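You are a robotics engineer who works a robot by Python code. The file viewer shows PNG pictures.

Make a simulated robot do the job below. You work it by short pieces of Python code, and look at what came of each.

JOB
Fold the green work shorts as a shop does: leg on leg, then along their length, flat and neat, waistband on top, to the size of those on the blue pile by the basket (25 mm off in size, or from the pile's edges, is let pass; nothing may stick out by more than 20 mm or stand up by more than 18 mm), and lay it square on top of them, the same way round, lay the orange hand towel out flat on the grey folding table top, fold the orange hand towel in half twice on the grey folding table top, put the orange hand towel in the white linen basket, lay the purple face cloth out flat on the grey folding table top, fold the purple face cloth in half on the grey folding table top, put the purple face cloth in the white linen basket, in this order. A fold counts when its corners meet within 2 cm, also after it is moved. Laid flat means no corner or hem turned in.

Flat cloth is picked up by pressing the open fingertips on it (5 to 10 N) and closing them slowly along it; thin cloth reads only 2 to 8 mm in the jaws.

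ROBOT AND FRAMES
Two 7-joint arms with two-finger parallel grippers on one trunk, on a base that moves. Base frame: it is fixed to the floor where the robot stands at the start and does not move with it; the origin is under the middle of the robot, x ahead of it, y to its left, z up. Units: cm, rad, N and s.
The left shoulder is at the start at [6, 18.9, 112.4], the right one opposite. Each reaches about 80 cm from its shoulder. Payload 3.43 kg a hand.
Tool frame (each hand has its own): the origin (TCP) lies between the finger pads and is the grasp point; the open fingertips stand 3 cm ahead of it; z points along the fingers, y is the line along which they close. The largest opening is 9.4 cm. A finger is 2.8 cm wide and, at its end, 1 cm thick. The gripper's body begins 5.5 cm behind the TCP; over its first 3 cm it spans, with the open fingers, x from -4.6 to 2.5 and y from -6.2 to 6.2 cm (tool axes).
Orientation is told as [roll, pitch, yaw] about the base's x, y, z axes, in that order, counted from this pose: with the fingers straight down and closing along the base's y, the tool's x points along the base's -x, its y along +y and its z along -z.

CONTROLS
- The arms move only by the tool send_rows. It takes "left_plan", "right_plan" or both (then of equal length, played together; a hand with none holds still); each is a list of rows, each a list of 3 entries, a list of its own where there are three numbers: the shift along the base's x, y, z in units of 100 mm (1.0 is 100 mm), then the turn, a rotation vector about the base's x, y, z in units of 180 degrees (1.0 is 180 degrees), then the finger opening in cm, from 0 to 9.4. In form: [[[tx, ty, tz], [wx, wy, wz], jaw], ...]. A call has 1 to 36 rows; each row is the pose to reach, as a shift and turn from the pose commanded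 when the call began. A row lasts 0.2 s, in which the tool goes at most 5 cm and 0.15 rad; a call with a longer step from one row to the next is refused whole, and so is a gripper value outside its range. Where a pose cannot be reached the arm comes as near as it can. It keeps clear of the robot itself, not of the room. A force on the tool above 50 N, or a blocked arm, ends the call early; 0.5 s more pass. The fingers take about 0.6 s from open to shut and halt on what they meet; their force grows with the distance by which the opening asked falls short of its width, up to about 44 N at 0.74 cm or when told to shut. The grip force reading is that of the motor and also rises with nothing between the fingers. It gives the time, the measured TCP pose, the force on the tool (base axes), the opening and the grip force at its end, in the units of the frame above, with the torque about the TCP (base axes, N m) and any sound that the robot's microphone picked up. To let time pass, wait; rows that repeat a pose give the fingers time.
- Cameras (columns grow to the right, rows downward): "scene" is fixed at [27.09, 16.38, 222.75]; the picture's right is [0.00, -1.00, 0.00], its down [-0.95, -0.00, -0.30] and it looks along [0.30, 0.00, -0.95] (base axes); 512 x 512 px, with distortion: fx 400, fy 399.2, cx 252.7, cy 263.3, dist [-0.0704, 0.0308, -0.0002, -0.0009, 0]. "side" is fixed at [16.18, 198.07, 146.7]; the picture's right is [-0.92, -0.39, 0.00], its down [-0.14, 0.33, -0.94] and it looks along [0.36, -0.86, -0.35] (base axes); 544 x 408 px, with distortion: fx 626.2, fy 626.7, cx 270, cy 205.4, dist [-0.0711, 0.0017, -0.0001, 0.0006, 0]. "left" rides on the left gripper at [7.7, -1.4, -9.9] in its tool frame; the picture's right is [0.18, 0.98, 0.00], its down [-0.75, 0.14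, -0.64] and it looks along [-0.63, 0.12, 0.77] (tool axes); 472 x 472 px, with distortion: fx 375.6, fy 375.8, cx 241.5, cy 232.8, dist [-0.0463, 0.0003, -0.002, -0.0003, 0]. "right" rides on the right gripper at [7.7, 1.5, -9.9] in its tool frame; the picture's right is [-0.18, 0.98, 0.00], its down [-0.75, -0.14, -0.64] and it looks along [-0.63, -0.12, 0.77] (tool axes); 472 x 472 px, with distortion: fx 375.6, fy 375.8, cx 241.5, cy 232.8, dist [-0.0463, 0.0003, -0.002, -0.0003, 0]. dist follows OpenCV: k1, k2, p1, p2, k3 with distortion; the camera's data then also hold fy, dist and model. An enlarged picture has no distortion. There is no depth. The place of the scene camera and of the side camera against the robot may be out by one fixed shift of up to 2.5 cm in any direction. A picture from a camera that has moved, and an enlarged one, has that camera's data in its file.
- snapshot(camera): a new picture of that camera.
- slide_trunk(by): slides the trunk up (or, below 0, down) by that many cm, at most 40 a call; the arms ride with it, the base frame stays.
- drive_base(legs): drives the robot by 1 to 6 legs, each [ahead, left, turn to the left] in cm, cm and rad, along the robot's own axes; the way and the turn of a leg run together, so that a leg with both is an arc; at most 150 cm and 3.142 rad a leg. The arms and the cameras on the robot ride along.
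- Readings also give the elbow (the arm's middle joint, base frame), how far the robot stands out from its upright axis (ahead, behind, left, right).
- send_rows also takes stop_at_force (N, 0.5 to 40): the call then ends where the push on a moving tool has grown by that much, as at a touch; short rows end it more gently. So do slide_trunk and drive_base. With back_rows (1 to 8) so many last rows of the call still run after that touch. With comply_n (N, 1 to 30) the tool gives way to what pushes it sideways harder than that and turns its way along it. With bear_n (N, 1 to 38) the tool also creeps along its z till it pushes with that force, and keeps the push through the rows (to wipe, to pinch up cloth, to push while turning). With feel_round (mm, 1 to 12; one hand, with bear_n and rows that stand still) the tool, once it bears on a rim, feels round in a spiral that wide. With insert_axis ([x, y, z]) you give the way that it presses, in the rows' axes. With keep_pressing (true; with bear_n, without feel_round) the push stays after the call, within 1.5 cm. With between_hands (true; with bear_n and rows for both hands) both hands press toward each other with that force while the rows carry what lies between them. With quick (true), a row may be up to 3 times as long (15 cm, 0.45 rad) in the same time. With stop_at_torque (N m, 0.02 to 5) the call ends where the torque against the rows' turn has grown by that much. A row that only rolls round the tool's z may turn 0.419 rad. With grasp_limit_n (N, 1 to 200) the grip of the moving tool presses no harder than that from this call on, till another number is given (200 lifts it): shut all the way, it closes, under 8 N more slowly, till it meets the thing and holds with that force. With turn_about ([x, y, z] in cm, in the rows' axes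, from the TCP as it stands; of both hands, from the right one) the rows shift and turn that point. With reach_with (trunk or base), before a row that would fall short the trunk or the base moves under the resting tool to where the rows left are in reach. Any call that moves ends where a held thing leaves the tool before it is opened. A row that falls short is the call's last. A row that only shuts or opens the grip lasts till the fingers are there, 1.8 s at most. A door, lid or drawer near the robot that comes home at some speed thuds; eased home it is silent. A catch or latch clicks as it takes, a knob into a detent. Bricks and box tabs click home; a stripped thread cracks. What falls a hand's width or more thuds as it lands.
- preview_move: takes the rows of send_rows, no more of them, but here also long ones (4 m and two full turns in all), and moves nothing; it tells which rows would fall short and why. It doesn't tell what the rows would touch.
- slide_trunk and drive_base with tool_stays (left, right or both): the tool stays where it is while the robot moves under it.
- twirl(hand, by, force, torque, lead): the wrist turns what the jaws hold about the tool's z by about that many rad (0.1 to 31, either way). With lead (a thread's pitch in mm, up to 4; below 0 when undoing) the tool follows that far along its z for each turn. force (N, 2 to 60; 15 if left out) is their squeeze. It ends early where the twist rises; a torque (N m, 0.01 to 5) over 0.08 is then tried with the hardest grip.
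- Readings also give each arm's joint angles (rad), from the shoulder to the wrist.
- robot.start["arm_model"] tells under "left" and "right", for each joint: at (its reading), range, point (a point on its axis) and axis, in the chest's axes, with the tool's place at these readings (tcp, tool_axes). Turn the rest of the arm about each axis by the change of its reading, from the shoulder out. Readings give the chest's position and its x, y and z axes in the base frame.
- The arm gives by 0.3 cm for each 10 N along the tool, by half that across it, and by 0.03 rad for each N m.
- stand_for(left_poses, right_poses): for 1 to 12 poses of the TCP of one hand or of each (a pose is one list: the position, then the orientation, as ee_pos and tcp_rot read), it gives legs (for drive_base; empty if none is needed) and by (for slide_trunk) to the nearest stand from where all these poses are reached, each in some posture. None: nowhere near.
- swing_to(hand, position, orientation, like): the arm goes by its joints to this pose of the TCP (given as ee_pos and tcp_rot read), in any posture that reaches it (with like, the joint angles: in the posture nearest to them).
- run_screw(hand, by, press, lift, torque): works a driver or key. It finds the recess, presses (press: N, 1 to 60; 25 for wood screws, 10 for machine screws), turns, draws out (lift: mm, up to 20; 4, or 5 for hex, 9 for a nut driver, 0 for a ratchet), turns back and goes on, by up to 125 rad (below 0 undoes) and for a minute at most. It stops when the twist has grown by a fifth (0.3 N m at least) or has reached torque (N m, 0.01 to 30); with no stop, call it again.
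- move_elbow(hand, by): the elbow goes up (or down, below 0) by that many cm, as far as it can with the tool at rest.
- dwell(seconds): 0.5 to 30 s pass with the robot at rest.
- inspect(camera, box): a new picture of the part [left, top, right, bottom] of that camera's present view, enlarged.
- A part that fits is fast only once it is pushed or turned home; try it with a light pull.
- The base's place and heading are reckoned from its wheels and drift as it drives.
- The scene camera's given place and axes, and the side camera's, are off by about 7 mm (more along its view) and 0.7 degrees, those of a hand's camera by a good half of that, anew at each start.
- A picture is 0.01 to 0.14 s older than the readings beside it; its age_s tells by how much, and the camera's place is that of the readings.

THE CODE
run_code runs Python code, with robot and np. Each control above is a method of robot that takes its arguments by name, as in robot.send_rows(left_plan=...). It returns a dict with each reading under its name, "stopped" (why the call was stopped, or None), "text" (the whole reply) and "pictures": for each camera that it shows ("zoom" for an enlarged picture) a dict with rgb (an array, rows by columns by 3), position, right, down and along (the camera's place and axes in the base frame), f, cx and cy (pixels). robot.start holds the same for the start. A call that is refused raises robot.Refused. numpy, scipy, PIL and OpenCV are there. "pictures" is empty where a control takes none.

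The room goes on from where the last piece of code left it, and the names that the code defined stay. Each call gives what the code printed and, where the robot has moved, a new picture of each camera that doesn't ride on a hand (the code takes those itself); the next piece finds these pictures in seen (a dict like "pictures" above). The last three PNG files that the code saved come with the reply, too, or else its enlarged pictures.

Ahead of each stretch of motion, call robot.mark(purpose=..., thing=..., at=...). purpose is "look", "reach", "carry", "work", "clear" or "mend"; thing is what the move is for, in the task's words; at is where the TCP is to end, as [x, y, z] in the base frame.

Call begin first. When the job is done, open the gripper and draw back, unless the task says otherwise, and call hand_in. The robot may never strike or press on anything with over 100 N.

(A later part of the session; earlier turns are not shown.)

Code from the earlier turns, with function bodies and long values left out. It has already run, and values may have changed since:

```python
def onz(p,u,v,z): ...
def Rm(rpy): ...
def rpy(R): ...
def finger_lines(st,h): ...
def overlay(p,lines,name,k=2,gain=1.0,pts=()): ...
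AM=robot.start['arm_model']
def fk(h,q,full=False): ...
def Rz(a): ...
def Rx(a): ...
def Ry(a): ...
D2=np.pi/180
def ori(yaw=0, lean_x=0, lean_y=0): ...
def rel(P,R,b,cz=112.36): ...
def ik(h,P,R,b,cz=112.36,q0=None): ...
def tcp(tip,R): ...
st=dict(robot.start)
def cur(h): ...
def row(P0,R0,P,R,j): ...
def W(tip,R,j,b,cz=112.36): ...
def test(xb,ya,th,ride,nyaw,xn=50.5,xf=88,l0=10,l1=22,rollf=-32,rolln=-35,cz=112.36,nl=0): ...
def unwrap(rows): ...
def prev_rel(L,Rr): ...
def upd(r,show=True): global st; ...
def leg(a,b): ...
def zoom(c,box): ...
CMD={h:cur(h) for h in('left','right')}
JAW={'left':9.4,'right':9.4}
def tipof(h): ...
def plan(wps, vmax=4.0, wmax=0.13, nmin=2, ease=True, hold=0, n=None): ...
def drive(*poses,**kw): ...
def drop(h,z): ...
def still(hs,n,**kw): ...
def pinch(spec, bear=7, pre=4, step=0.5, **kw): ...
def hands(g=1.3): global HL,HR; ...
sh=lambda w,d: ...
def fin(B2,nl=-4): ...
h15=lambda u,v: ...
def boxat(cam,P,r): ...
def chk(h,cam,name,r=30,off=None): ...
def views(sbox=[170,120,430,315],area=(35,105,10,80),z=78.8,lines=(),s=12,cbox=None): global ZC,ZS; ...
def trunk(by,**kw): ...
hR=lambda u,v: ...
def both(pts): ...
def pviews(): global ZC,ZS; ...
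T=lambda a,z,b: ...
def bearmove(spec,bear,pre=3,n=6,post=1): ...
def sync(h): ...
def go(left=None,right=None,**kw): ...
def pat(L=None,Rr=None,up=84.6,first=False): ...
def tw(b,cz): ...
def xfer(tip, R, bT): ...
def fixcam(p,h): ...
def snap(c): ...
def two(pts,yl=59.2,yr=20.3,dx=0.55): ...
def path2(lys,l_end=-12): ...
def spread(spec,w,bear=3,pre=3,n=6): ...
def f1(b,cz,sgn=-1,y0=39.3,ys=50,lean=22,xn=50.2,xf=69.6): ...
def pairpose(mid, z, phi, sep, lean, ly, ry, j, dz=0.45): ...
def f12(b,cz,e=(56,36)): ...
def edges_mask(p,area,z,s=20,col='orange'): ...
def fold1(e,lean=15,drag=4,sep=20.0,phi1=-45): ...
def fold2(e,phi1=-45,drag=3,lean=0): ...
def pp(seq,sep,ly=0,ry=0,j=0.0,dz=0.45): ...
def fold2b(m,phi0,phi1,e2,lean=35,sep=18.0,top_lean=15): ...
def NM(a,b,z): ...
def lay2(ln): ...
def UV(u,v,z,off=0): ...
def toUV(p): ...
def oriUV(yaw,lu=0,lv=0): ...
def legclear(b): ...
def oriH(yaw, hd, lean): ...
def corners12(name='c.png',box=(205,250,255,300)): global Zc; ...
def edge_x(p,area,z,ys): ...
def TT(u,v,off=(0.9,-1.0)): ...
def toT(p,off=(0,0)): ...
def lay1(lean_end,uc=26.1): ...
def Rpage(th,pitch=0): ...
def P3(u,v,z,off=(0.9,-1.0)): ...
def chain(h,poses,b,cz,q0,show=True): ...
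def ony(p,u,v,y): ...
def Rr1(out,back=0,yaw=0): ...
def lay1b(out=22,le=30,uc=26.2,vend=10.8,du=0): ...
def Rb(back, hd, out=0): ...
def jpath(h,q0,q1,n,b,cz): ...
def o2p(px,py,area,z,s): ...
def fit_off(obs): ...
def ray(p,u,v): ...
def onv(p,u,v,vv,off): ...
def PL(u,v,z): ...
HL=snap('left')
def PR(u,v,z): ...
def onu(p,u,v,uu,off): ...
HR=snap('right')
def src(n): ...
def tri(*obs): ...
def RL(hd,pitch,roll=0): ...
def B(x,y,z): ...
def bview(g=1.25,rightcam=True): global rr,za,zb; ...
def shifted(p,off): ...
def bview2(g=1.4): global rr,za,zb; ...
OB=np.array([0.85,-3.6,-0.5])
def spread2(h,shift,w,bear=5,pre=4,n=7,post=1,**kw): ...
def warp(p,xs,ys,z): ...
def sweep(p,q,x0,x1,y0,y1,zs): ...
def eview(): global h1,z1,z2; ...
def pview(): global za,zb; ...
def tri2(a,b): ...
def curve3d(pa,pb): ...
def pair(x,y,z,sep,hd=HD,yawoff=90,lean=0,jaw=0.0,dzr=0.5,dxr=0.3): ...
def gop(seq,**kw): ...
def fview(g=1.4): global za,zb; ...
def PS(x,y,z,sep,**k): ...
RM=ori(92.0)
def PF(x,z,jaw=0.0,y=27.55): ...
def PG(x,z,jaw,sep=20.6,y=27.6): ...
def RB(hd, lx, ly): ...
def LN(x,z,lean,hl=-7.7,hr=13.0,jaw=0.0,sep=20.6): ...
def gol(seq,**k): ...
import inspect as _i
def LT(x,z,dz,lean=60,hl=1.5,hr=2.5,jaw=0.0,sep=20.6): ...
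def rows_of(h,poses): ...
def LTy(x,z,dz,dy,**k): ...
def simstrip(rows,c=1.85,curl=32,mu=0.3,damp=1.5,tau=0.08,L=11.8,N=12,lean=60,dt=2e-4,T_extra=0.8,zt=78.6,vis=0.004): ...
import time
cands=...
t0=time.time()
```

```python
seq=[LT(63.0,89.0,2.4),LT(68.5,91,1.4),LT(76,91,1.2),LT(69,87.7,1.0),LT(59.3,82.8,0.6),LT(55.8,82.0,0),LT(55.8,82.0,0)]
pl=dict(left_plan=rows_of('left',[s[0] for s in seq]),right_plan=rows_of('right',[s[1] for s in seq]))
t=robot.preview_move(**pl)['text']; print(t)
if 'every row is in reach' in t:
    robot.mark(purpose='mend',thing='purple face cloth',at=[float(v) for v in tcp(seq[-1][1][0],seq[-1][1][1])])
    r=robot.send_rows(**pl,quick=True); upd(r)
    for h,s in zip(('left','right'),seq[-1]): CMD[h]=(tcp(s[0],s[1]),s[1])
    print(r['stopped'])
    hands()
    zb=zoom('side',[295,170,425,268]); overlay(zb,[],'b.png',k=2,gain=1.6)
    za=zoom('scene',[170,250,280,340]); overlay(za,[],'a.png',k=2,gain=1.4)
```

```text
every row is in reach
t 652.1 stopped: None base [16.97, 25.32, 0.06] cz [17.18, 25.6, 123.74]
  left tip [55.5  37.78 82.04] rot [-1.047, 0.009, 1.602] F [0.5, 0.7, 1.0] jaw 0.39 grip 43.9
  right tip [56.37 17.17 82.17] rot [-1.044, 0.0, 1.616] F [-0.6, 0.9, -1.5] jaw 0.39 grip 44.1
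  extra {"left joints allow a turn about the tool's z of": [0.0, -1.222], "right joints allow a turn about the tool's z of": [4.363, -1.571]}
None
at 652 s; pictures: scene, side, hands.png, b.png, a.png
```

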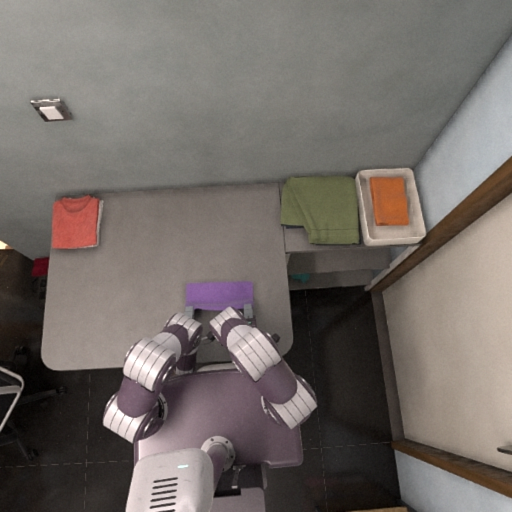

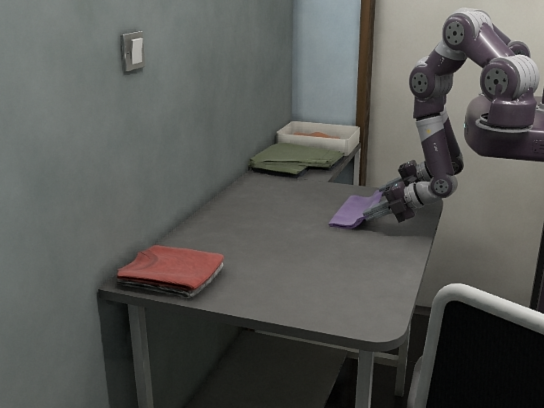

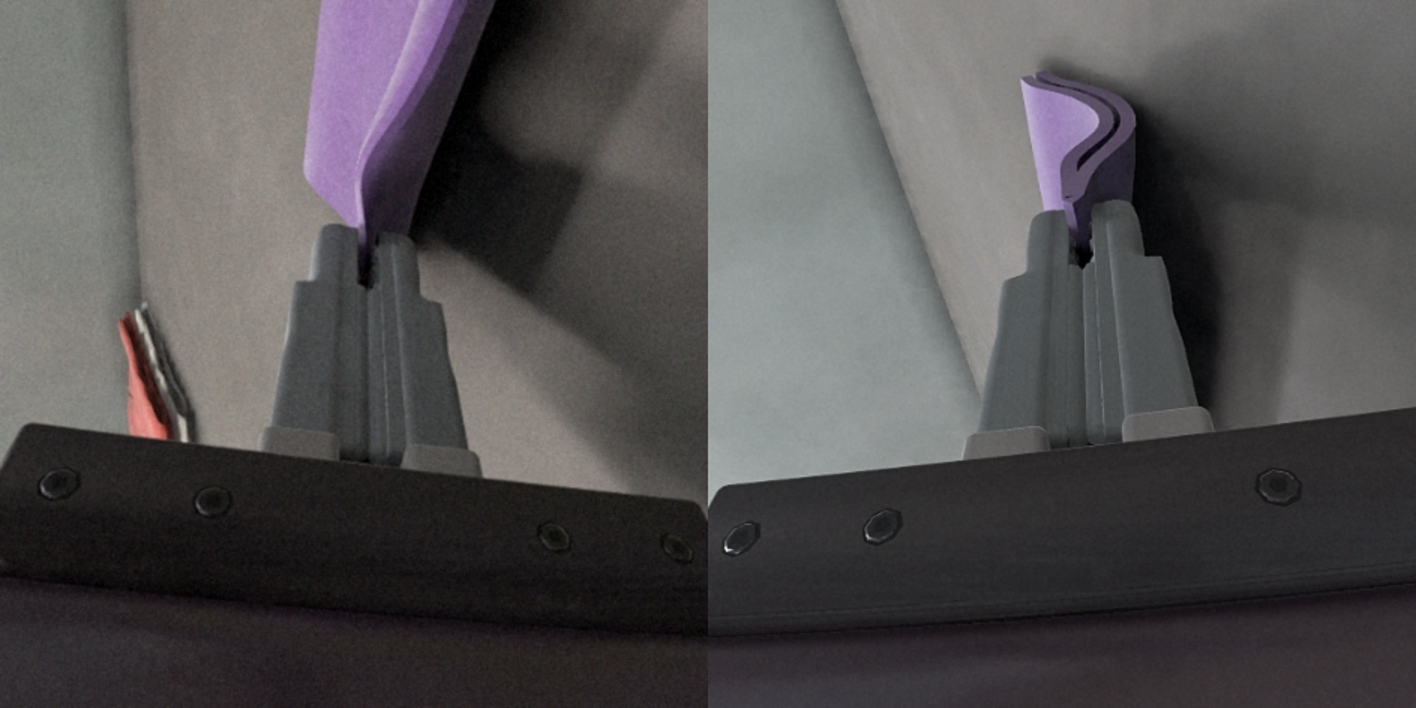

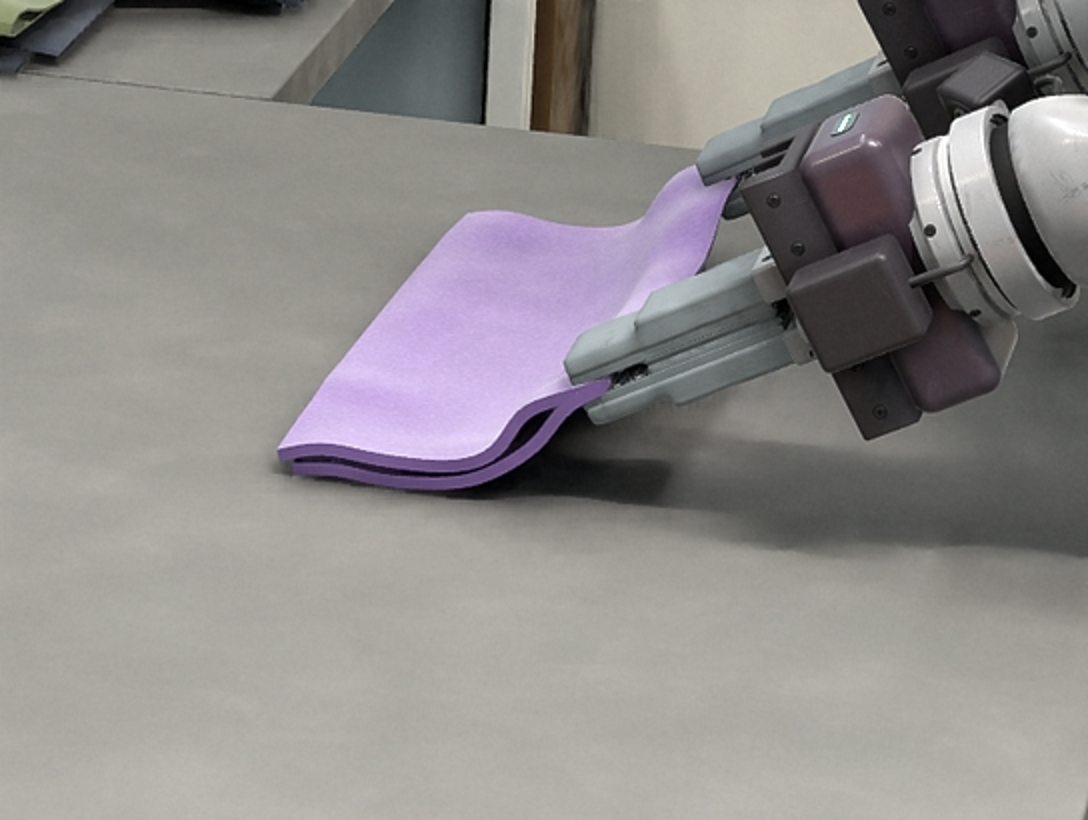

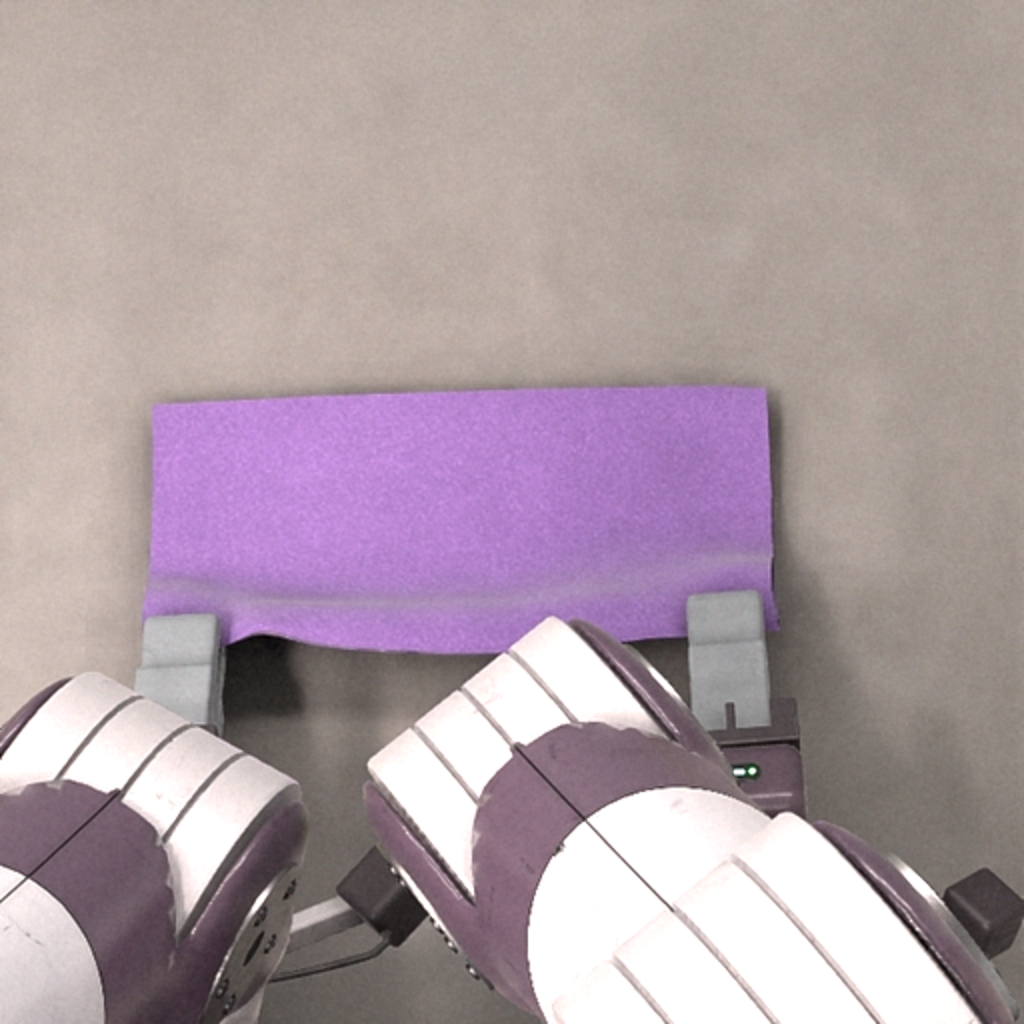

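```python
for uv in[(153,405),(766,387),(143,615),(778,628)]: print(uv,np.round(onz(za,uv[0]/2,uv[1]/2,79.3),2))
print(np.round(onz(zb,278/2,450/2,79.3),2),np.round(onz(zb,294/2,468/2,78.7),2))
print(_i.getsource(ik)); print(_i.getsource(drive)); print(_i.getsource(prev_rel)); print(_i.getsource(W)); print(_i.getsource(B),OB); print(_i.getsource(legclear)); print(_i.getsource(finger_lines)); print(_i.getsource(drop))
```

```text
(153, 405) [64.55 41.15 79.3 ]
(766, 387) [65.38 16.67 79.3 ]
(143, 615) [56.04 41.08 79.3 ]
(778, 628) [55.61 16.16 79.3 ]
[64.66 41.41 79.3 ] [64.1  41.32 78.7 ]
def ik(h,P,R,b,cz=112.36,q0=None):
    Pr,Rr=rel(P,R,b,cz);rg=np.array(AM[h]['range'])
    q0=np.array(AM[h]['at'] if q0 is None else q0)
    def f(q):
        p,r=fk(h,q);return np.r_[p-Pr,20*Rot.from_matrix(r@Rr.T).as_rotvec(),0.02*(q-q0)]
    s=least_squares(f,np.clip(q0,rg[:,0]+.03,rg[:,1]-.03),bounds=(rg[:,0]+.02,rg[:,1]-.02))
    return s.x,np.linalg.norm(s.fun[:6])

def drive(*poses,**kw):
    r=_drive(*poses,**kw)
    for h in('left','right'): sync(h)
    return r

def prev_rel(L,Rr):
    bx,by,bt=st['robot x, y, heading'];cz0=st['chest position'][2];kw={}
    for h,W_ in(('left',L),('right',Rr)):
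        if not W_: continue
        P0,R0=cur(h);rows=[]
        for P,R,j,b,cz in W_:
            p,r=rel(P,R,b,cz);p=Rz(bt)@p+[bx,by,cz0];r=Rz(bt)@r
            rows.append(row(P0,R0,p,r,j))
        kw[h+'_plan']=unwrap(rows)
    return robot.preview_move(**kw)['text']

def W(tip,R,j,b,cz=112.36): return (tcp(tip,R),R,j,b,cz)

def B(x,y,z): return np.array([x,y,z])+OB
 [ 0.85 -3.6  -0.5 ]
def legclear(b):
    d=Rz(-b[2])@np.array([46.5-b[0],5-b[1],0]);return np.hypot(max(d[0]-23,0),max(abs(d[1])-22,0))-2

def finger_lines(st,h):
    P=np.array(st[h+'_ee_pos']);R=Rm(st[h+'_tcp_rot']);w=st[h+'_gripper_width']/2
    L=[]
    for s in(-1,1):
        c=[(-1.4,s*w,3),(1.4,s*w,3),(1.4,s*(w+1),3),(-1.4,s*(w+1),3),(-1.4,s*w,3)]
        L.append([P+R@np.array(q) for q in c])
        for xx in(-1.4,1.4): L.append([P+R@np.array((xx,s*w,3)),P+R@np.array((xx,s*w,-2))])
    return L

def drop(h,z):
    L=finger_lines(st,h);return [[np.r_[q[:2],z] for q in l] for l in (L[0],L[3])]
at 652 s; pictures: none, as the robot has not moved
```

```python
qL=np.array(st['left_joint angles']); qR=np.array(st['right_joint angles'])
qL0=np.array([-0.3,0.5,1.0,1.2,0.0,0.6,0.5])
def best_ik(h,tip,R,b,czs,q0s):
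    out=[]
    for cz in czs:
        e=min((ik(h,tcp(tip,R),R,b,cz,q0) for q0 in q0s),key=lambda s:s[1])
        out.append((cz,round(e[1],2),np.round(e[0],2)))
    return out
rng=np.random.default_rng(0)
q0s=[qL,qL0,np.array([-0.6,0.6,1.2,1.0,0,0.7,0.0])]
for bx in (45,47):
  b=(bx,-24,2.6*D2)
  for lx,ly in((22,-22),(15,-22),(15,-30),(10,-30),(10,-38),(5,-38),(5,-45),(0,-45),(0,-55)):
    o=best_ik('left',B(103.8,-39.5,85.0),ori(3,lx,ly),b,(113,118,123,128),q0s)
    print(bx,lx,ly,[(a[0],a[1]) for a in o],o[2][2])
```

```text
45 22 -22 [(113, np.float64(0.0)), (118, np.float64(0.0)), (123, np.float64(0.0)), (128, np.float64(0.14))] [-0.63  1.51  0.25  0.43  0.21  0.43  0.54]
45 15 -22 [(113, np.float64(0.0)), (118, np.float64(0.0)), (123, np.float64(0.11)), (128, np.float64(1.47))] [-0.6   1.87 -0.21  0.34  0.26  0.73  0.49]
45 15 -30 [(113, np.float64(0.0)), (118, np.float64(0.0)), (123, np.float64(0.0)), (128, np.float64(0.84))] [-0.55  1.63  0.15  0.35  0.57  0.59  0.22]
45 10 -30 [(113, np.float64(0.0)), (118, np.float64(0.0)), (123, np.float64(0.51)), (128, np.float64(1.92))] [-0.53  1.89 -0.22  0.34  0.53  0.76  0.27]
45 10 -38 [(113, np.float64(0.0)), (118, np.float64(0.0)), (123, np.float64(0.08)), (128, np.float64(1.62))] [-0.49  1.92 -0.21  0.34  0.76  0.75  0.08]
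45 5 -38 [(113, np.float64(0.0)), (118, np.float64(0.19)), (123, np.float64(1.32)), (128, np.float64(2.79))] [-0.48  1.91 -0.22  0.34  0.77  0.82  0.07]
45 5 -45 [(113, np.float64(0.0)), (118, np.float64(0.0)), (123, np.float64(1.21)), (128, np.float64(2.8))] [-0.44  1.95 -0.22  0.34  0.95  0.83 -0.08]
45 0 -45 [(113, np.float64(0.84)), (118, np.float64(1.32)), (123, np.float64(2.49)), (128, np.float64(4.02))] [-0.43  1.94 -0.22  0.34  0.94  0.88 -0.08]
45 0 -55 [(113, np.float64(0.32)), (118, np.float64(1.33)), (123, np.float64(2.72)), (128, np.float64(4.41))] [-0.39  1.99 -0.22  0.34  1.16  0.92 -0.26]
47 22 -22 [(113, np.float64(0.0)), (118, np.float64(0.0)), (123, np.float64(0.0)), (128, np.float64(0.0))] [-0.65  1.36  0.43  0.49  0.22  0.34  0.54]
47 15 -22 [(113, np.float64(0.0)), (118, np.float64(0.0)), (123, np.float64(0.0)), (128, np.float64(0.19))] [-0.61  1.51  0.23  0.42  0.32  0.56  0.44]
47 15 -30 [(113, np.float64(0.0)), (118, np.float64(0.0)), (123, np.float64(0.0)), (128, np.float64(0.0))] [-0.57  1.43  0.42  0.36  0.64  0.51  0.15]
47 10 -30 [(113, np.float64(0.0)), (118, np.float64(0.0)), (123, np.float64(0.0)), (128, np.float64(0.61))] [-0.55  1.59  0.19  0.37  0.6   0.66  0.18]
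47 10 -38 [(113, np.float64(0.0)), (118, np.float64(0.0)), (123, np.float64(0.0)), (128, np.float64(0.29))] [-0.5   1.55  0.33  0.3   0.87  0.66 -0.05]
47 5 -38 [(113, np.float64(0.0)), (118, np.float64(0.0)), (123, np.float64(0.0)), (128, np.float64(1.48))] [-0.49  1.89 -0.18  0.34  0.77  0.84  0.07]
47 5 -45 [(113, np.float64(0.0)), (118, np.float64(0.0)), (123, np.float64(0.0)), (128, np.float64(1.48))] [-0.45  1.83 -0.04  0.32  0.97  0.84 -0.12]
47 0 -45 [(113, np.float64(0.0)), (118, np.float64(0.15)), (123, np.float64(1.17)), (128, np.float64(2.72))] [-0.44  1.94 -0.22  0.34  0.93  0.92 -0.07]
47 0 -55 [(113, np.float64(0.0)), (118, np.float64(0.01)), (123, np.float64(1.42)), (128, np.float64(3.13))] [-0.4   2.   -0.22  0.34 -1.98 -0.95  2.87]
at 652 s; pictures: none, as the robot has not moved
```

```python
for bx in (45,46.5):
  b=(bx,-24,2.6*D2)
  for lx,ly in((18,-10),(15,-10),(15,-15),(12,-15),(12,-20),(10,-20),(10,-25),(8,-25)):
    o=best_ik('left',B(103.8,-39.5,85.0),ori(3,lx,ly),b,(106,110,114,118),q0s[1:])
    o2=best_ik('left',B(103.8,-31.5,97.0),ori(3,lx,ly),b,(110,114,118,123),q0s[1:])
    print(bx,lx,ly,[float(a[1]) for a in o],[float(a[1]) for a in o2],o[2][2])
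b=(46,-24,2.6*D2)
for lx,ly in((0,0),(0,-10),(5,-10),(0,-20),(-5,-10)):
    o=best_ik('right',B(85.5,-39.5,85.0),ori(3,lx,ly),b,(106,110,114,118),[qR,np.array([0.2,0.6,0.3,1.2,0,0.7,0.0]),np.array([-0.3,0.6,1.0,1.2,0,0.7,-0.5])])
    o2=best_ik('right',B(85.5,-31.5,97.0),ori(3,lx,ly),b,(110,114,118,123),[qR,np.array([0.2,0.6,0.3,1.2,0,0.7,0.0])])
    print(lx,ly,[float(a[1]) for a in o],[float(a[1]) for a in o2],o[2][2])
print(AM['left']['range'])
```

```text
45 18 -10 [0.0, 0.0, 0.0, 0.17] [0.0, 0.0, 0.0, 0.0] [-0.67  1.51  0.02  0.39 -0.06  0.87  0.74]
45 15 -10 [0.6, 0.35, 0.39, 0.8] [0.0, 0.0, 0.0, 0.0] [-0.66  1.65 -0.22  0.44 -0.01  0.94  0.7 ]
45 15 -15 [0.0, 0.0, 0.0, 0.06] [0.0, 0.0, 0.0, 0.0] [-0.63  1.47  0.06  0.4   0.09  0.85  0.63]
45 12 -15 [0.49, 0.26, 0.3, 0.72] [0.0, 0.0, 0.0, 0.0] [-0.62  1.65 -0.22  0.44  0.12  0.94  0.6 ]
45 12 -20 [0.0, 0.0, 0.0, 0.06] [0.0, 0.0, 0.0, 0.0] [-0.59  1.48  0.06  0.4   0.24  0.85  0.51]
45 10 -20 [0.23, 0.01, 0.08, 0.53] [0.0, 0.0, 0.0, 0.0] [-0.59  1.66 -0.21  0.43  0.25  0.94  0.51]
45 10 -25 [0.0, 0.0, 0.0, 0.0] [0.0, 0.0, 0.0, 0.0] [-0.56  1.45  0.11  0.41  0.38  0.84  0.39]
45 8 -25 [0.07, 0.0, 0.0, 0.44] [0.0, 0.0, 0.0, 0.0] [-0.55  1.61 -0.09  0.37  0.38  0.94  0.41]
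46.5 18 -10 [0.0, 0.0, 0.0, 0.0] [0.0, 0.0, 0.0, 0.0] [-0.69  1.32  0.22  0.47 -0.08  0.78  0.77]
46.5 15 -10 [0.0, 0.0, 0.0, 0.0] [0.0, 0.0, 0.0, 0.0] [-0.68  1.44  0.09  0.42 -0.02  0.89  0.72]
46.5 15 -15 [0.0, 0.0, 0.0, 0.0] [0.0, 0.0, 0.0, 0.0] [-0.65  1.3   0.24  0.48  0.09  0.76  0.64]
46.5 12 -15 [0.0, 0.0, 0.0, 0.0] [0.0, 0.0, 0.0, 0.0] [-0.64  1.41  0.12  0.43  0.13  0.87  0.6 ]
46.5 12 -20 [0.0, 0.0, 0.0, 0.0] [0.0, 0.0, 0.0, 0.0] [-0.61  1.3   0.26  0.47  0.25  0.76  0.5 ]
46.5 10 -20 [0.0, 0.0, 0.0, 0.0] [0.0, 0.0, 0.0, 0.0] [-0.6   1.37  0.17  0.44  0.27  0.83  0.49]
46.5 10 -25 [0.0, 0.0, 0.0, 0.0] [0.0, 0.0, 0.0, 0.0] [-0.57  1.29  0.29  0.47  0.41  0.75  0.36]
46.5 8 -25 [0.0, 0.0, 0.0, 0.0] [0.0, 0.0, 0.0, 0.0] [-0.56  1.36  0.21  0.44  0.41  0.83  0.37]
0 0 [0.0, 0.0, 0.0, 0.0] [0.0, 0.0, 0.0, 0.0] [ 0.06  0.42  0.67  1.74  0.    0.31 -0.07]
0 -10 [0.0, 0.0, 0.0, 0.0] [0.0, 0.0, 0.0, 0.0] [-0.06  0.13  1.21  1.32 -0.35  0.52  0.36]
5 -10 [0.0, 0.0, 0.0, 0.0] [0.0, 0.0, 0.0, 0.0] [-0.07 -0.01  1.36  1.3  -0.43  0.45  0.44]
0 -20 [0.0, 0.0, 0.0, 0.0] [0.0, 0.0, 0.0, 0.0] [-0.18  0.13  1.31  1.19 -0.57  0.67  0.64]
-5 -10 [0.0, 0.0, 0.0, 0.0] [0.0, 0.0, 0.0, 0.0] [-0.05  0.24  1.11  1.31 -0.29  0.62  0.3 ]
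[[-2.25147, 2.25147], [-0.31416, 2.70526], [-0.45379, 1.65806], [0.03491, 2.56563], [-2.86234, 2.86234], [-2.00713, 0.95993], [-3.00197, 3.00197]]
at 652 s; pictures: none, as the robot has not moved
```

```python
seq=[LN(55.6,81.8,60,1.5,2.5,1.5),LN(54.4,82.0,60,1.5,2.5,3.4),LN(54.2,83.0,58,1.0,3.0,4.2),LN(55.5,88.5,42,-4,9,4.2)]
robot.mark(purpose='clear',thing='purple face cloth',at=[float(v) for v in tcp(seq[-1][1][0],seq[-1][1][1])])
rowsq=[LN(55.7,81.9,60,1.5,2.5,1.2),LN(55.2,81.9,60,1.5,2.5,2.4),LN(54.6,82.0,60,1.5,2.5,3.4),LN(54.3,82.2,59.5,1.5,2.5,4.0),LN(54.2,83.2,58,1.0,3.0,4.2),LN(54.4,85.2,53,-0.5,5,4.2),LN(54.9,87.3,47,-2.5,7,4.2),LN(55.5,88.5,42,-4,9,4.2)]
pl=dict(left_plan=rows_of('left',[s[0] for s in rowsq]),right_plan=rows_of('right',[s[1] for s in rowsq]))
t=robot.preview_move(**pl)['text']; print(t)
if 'every row is in reach' in t:
    r=robot.send_rows(**pl); upd(r)
    for h,s in zip(('left','right'),rowsq[-1]): CMD[h]=(tcp(s[0],s[1]),s[1]); JAW[h]=4.2
    print(r['stopped'],st['left_joint angles'],st['right_joint angles'],st['left_elbow'],st['right_elbow'])
    hands()
    zb=zoom('side',[310,180,400,248]); overlay(zb,[],'b.png',k=2,gain=1.6)
    za=zoom('scene',[175,255,265,335]); overlay(za,[],'a.png',k=2,gain=1.4)
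```

```text
every row is in reach
t 654.5 stopped: None base [16.96, 25.32, 0.06] cz [17.15, 25.62, 123.85]
  left tip [55.19 37.75 88.6 ] rot [-0.728, 0.072, 1.576] F [0.3, 0.6, 1.1] jaw 4.29 grip 0.1
  right tip [55.95 17.12 88.62] rot [-0.726, -0.075, 1.641] F [-0.3, 0.4, -1.1] jaw 4.29 grip 0.1
  extra {"left joints allow a turn about the tool's z of": [4.712, -1.222], "right joints allow a turn about the tool's z of": [4.363, -1.571]}
None [-0.382, 0.297, 1.417, 1.607, 0.213, -0.908, 1.733] [-0.38, 0.506, 1.15, 1.805, 0.218, -1.038, -1.358] [40.8, 38.41, 133.4] [45.11, 16.9, 133.01]
at 654 s; pictures: scene, side, hands.png, b.png, a.png
```

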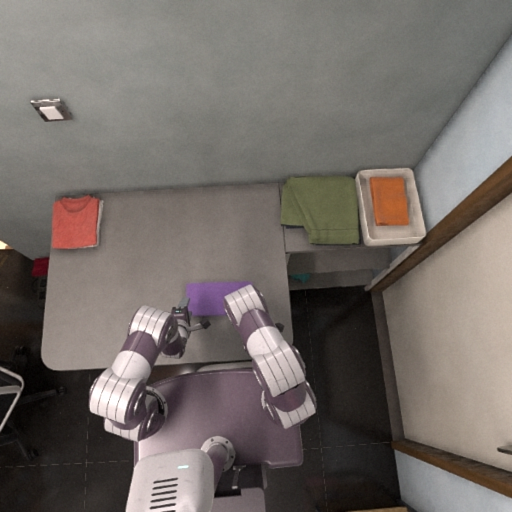

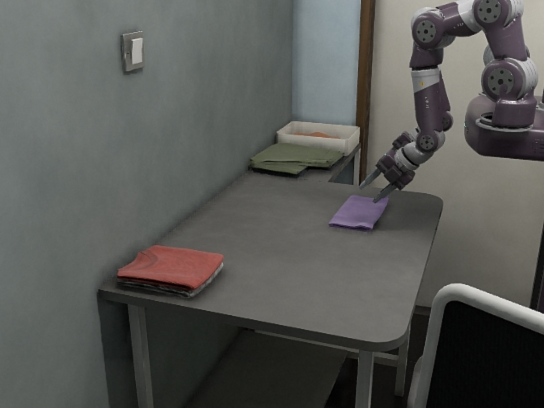

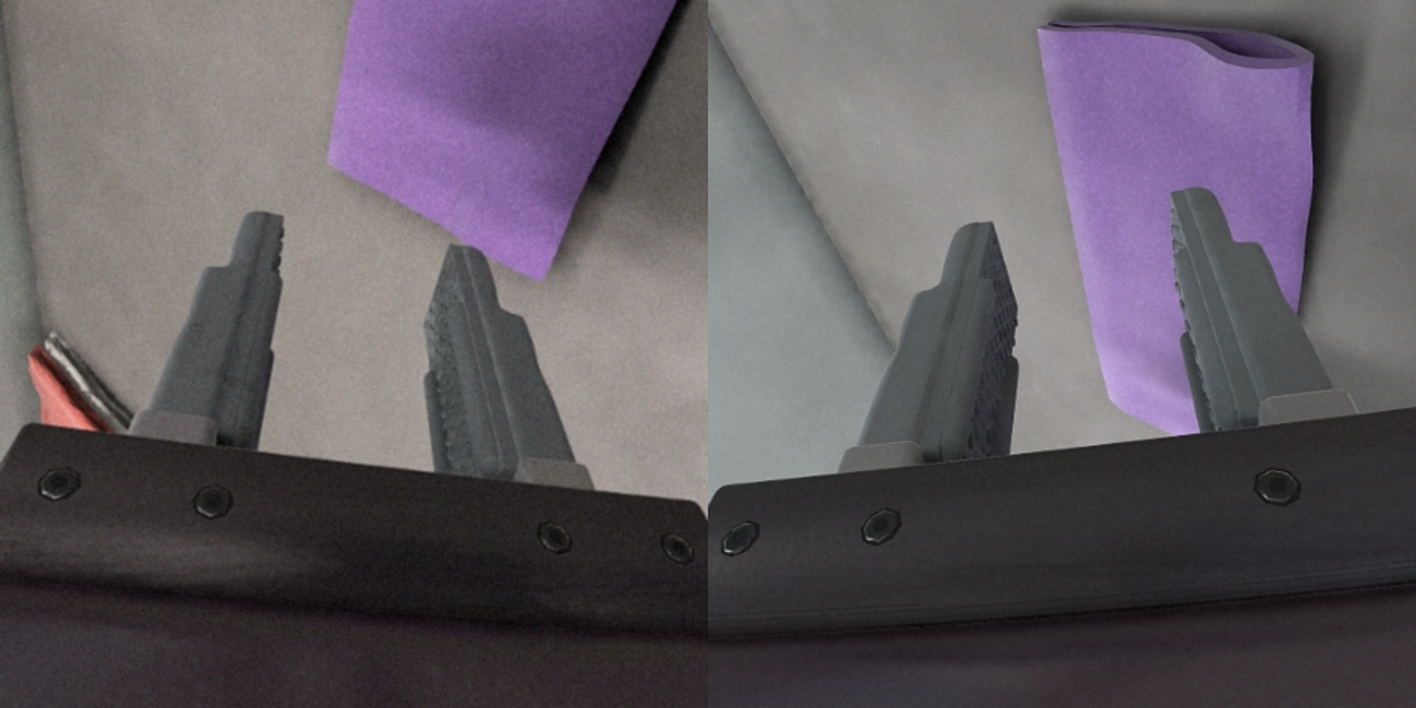

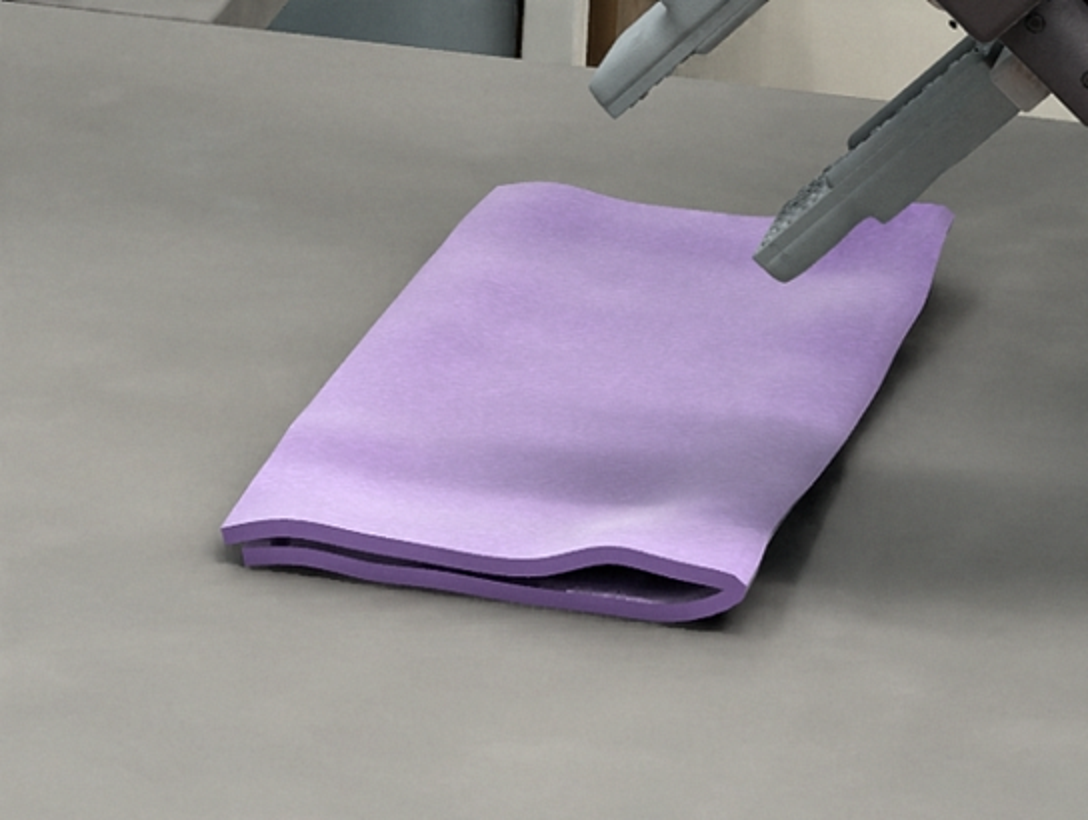

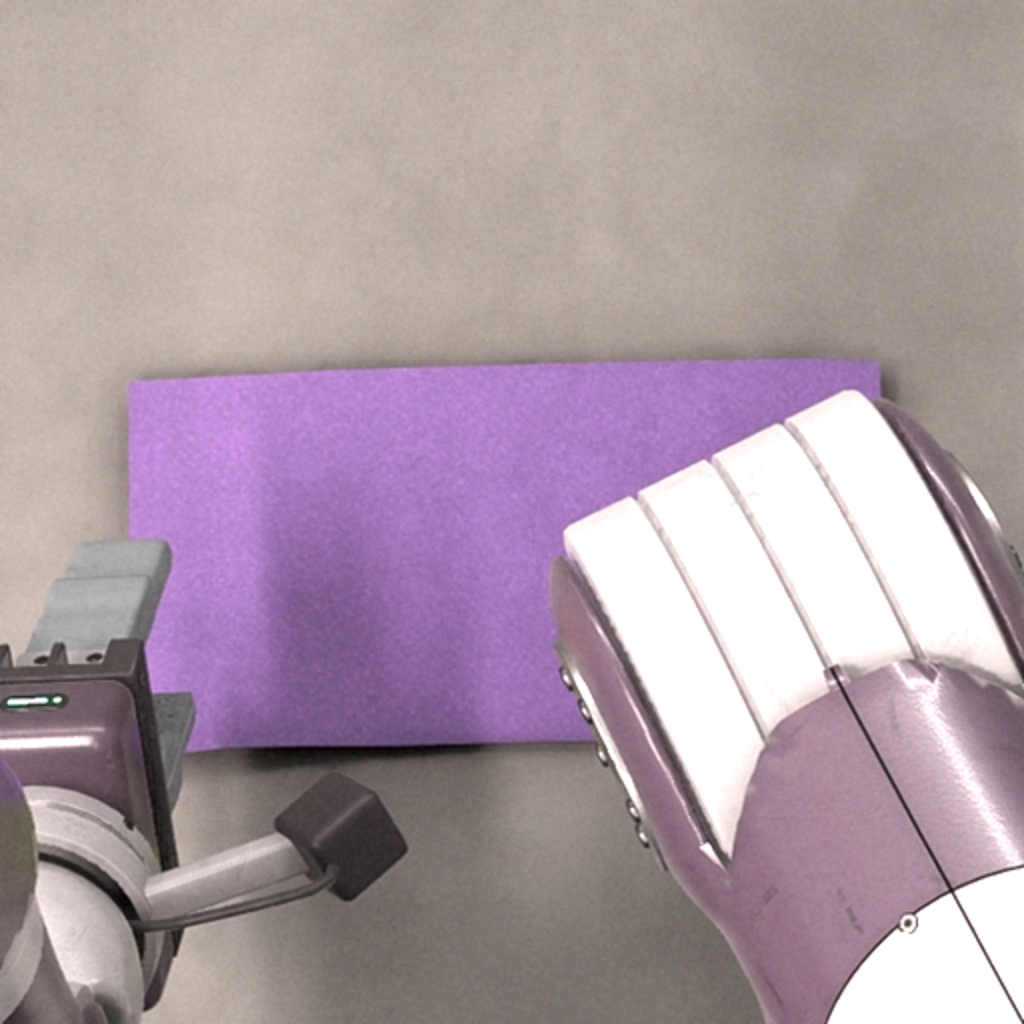

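```python
cL=onz(za,129/2,381/2,79.3); cR=onz(za,879/2,361/2,79.3); print(cL.round(2),cR.round(2))
print('L handcam',onz(HL,328/1.5,163/1.5,79.1).round(2),onz(HL,543/1.5,280/1.5,79.1).round(2))
print('R handcam',onz(HR,(1037-708)/1.5,29/1.5,79.3).round(2),onz(HR,(1048-708)/1.5,23/1.5,78.8).round(2),onz(HR,(1312-708)/1.5,55/1.5,79.2).round(2))
print('side',onz(zb,221/2,530/2,79.3).round(2),onz(zb,243/2,555/2,78.6).round(2))
tL=np.array([64.65-3.45+0.7,41.2-2.8-0.9,83.0]); tR=np.array([65.33-3.45+1.1,16.7+2.3-1.2,83.3])
def up_seq(hl,hr):
    a,b=LN(58.5,90.0,22,hl,hr,4.2); c,d=(tL+[-0.8,0,5.0],oriH(92,hl,6),4.2),(tR+[-0.8,0,5.0],oriH(92,hr,6),4.2)
    return [a,c,(tL,RM,4.2)],[b,d,(tR,RM,4.2)]
Ls,Rs=up_seq(-7.7,13)
go(left=Ls,right=Rs,dry=True)
# joint path by my model
b=st['robot x, y, heading']; cz=st['chest position'][2]
for h,S in(('left',Ls),('right',Rs)):
    q=np.array(st[h+'_joint angles'])
    for t_,R_,j in S:
        q,e=ik(h,tcp(t_,R_),R_,b,cz,q); print(h,q.round(2),round(e,2))
```

```text
[64.56 41.17 79.3 ] [65.32 16.67 79.3 ]
L handcam [65.05 39.89 79.1 ] [53.26 39.73 79.1 ]
R handcam [66.02 15.43 79.3 ] [65.83 15.36 78.8 ] [54.45 15.58 79.2 ]
side [64.65 41.5  79.3 ] [64.21 41.14 78.6 ]
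PREVIEW 8 rows: every row is in reach
left [-0.26  0.29  1.13  1.57  0.1  -0.23  1.7 ] 0.0
left [-0.24  0.57  0.91  1.3  -0.02  0.26  1.8 ] 0.0
left [-0.23  0.83  0.81  1.12  0.    0.39  1.78] 0.0
right [-0.25  0.44  0.87  1.78  0.09 -0.33 -1.39] 0.0
right [-0.22  0.67  0.67  1.51 -0.03  0.19 -1.29] 0.0
right [-0.21  0.91  0.59  1.32  0.    0.32 -1.33] 0.0
at 654 s; pictures: scene, side
```

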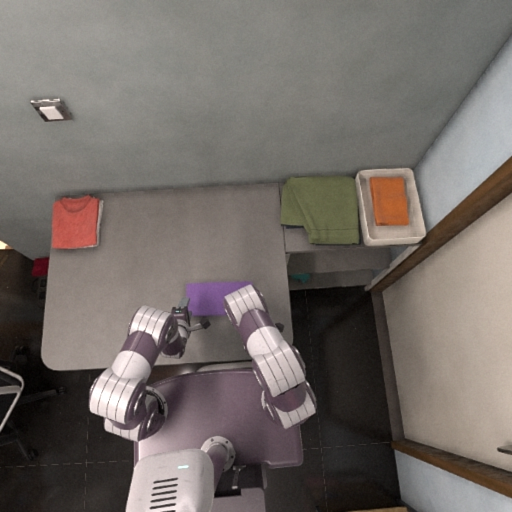

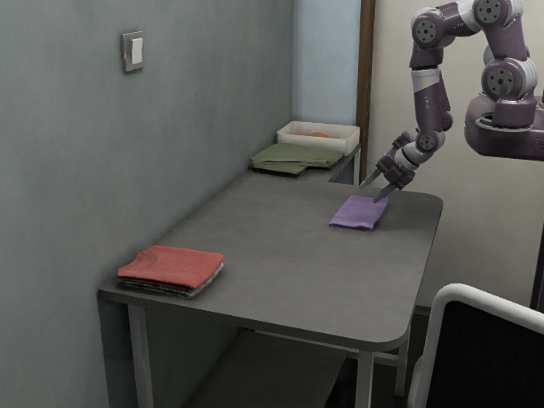

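```python
tL=np.array([61.7,37.2,81.5]); tR=np.array([62.6,17.7,81.8])
def up_seq(hl,hr):
    a,b=LN(58.5,89.5,22,hl,hr,4.2); c,d=(tL+[-0.6,0,5.0],oriH(92,hl,6),4.2),(tR+[-0.6,0,5.0],oriH(92,hr,6),4.2)
    return [a,c,(tL,RM,4.2)],[b,d,(tR,RM,4.2)]
Ls,Rs=up_seq(-7.7,13)
robot.mark(purpose='reach',thing='purple face cloth',at=[float(v) for v in tcp(tR,RM)])
r=go(left=Ls,right=Rs,vmax=3.0,wmax=0.11); print(r['stopped'],st['left_joint angles'],st['right_joint angles'])
HL=snap('left');HR=snap('right')
overlay(HL,drop('left',79.1),'a.png',k=2,gain=1.4); overlay(HR,drop('right',79.3),'c.png',k=2,gain=1.2)
zb=zoom('side',[310,175,400,243]); overlay(zb,[],'b.png',k=2,gain=1.6)
```

```text
t 657.6 stopped: None base [16.96, 25.32, 0.06] cz [17.31, 25.6, 123.86]
  left tip [61.66 37.24 81.57] rot [0.004, 0.0, 1.604] F [0.3, 0.3, 0.0] jaw 4.29 grip 0.0
  right tip [62.48 17.7  81.59] rot [0.007, 0.002, 1.611] F [0.2, -0.2, -0.2] jaw 4.29 grip 0.1
  extra {"left joints allow a turn about the tool's z of": [4.712, -1.222], "right joints allow a turn about the tool's z of": [4.363, -1.745]}
None [-0.244, 1.236, 0.01, 1.681, 0.003, 0.216, 1.789] [-0.215, 1.178, 0.112, 1.648, -0.003, 0.209, -1.337]
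at 658 s; pictures: scene, side, a.png, c.png, b.png
```

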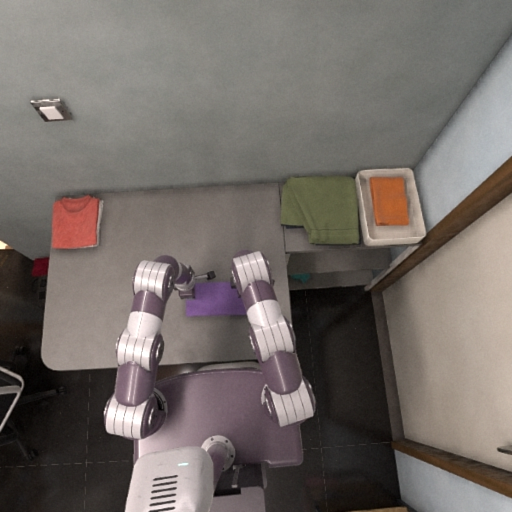

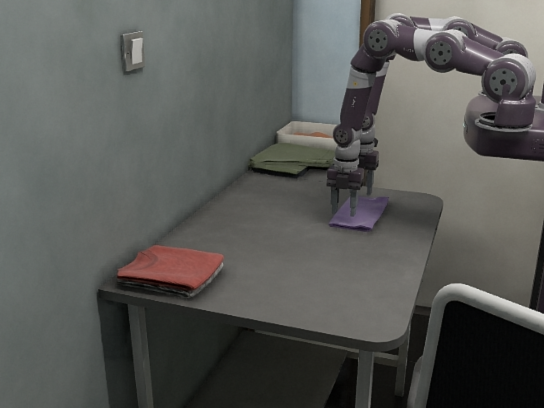

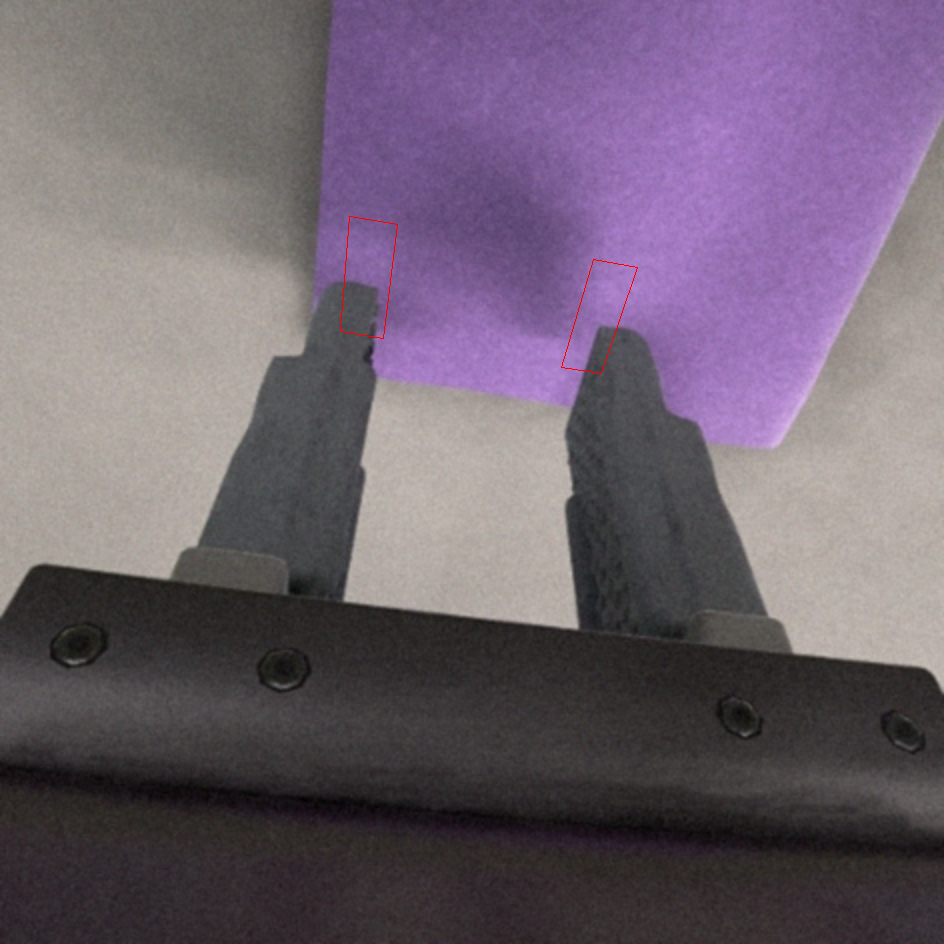

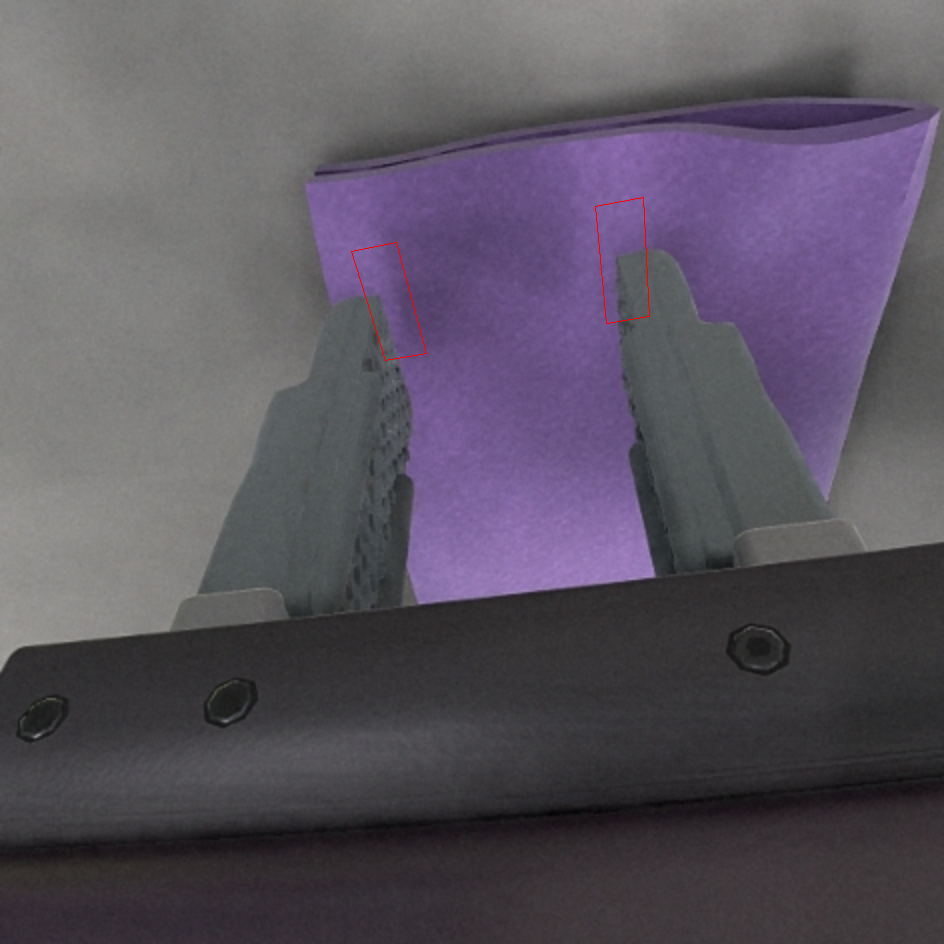

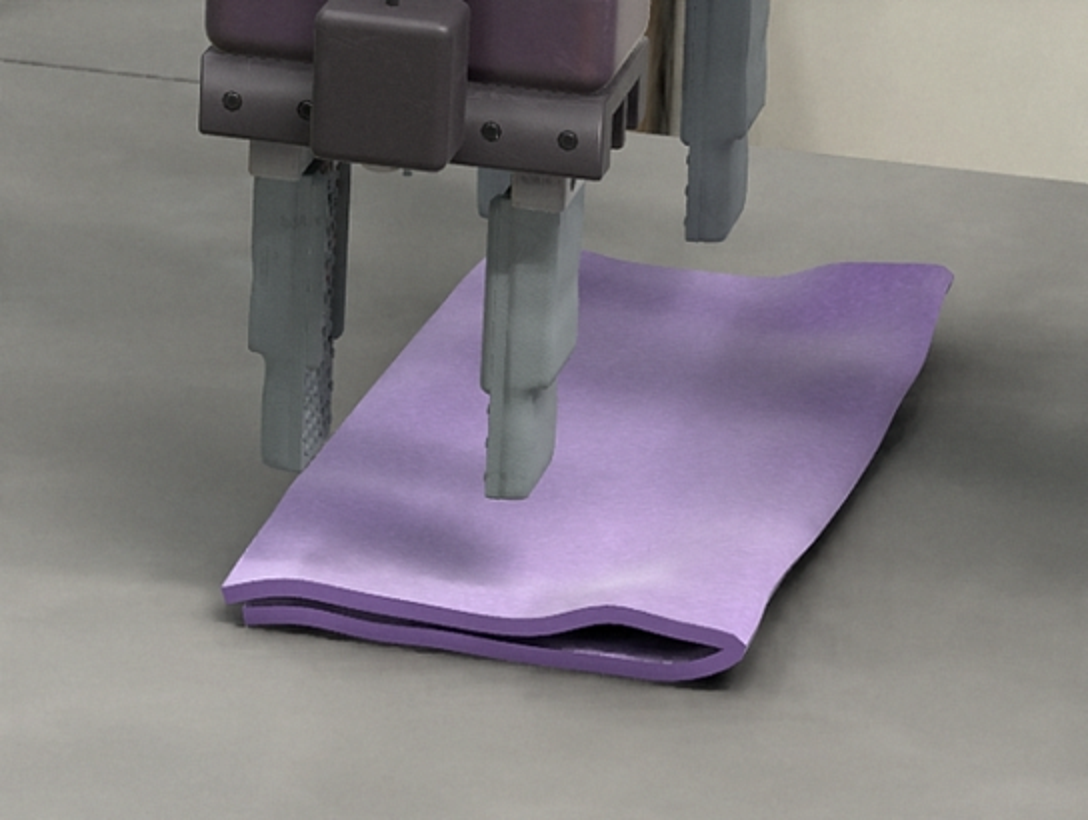

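```python
tL=np.array([61.75,37.1,78.9]); tR=np.array([62.65,17.7,79.2])
robot.mark(purpose='reach',thing='purple face cloth',at=[float(v) for v in tcp(tR+[-2,0,-0.4],RM)])
r=go(left=[(tL,RM,4.2)],right=[(tR,RM,4.2)],vmax=1.5)
d=-2.0*np.array([np.cos(2*D2),np.sin(2*D2),0])
r=pinch({'left':d,'right':d},bear=7)
hands()
zb=zoom('side',[310,180,400,248]); overlay(zb,[],'b.png',k=2,gain=1.6)
zc=zoom('right',[150,70,350,220]); zc=fixcam(zc,'right') or zc; overlay(zc,[],'c.png',k=2,gain=1.5)
```

```text
t 658.8 stopped: None base [16.96, 25.32, 0.06] cz [17.3, 25.61, 123.86]
  left tip [61.79 37.16 78.96] rot [0.005, 0.0, 1.604] F [0.6, -0.1, 1.0] jaw 3.98 grip 0.1
  right tip [62.59 17.72 79.08] rot [0.007, 0.002, 1.611] F [0.3, -0.4, 2.0] jaw 3.98 grip 0.7
  extra {"left joints allow a turn about the tool's z of": [4.712, -1.222], "right joints allow a turn about the tool's z of": [4.363, -1.745]}
t 661.9 stopped: None base [16.96, 25.31, 0.06] cz [17.2, 25.62, 123.85]
  left tip [59.89 36.95 78.83] rot [-0.007, 0.005, 1.6] F [2.4, -1.4, 7.0] jaw 0.96 grip 42.5
  right tip [60.62 17.67 79.06] rot [0.003, 0.002, 1.608] F [0.5, -0.8, 7.8] jaw 0.91 grip 44.4
  extra {'left_mean force': [2.16, -1.29, 6.95], 'right_mean force': [0.96, -0.71, 7.82], "left joints allow a turn about the tool's z of": [4.887, -1.222], "right joints allow a turn about the tool's z of": [4.363, -1.745]}
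at 662 s; pictures: scene, side, hands.png, b.png, c.png
```

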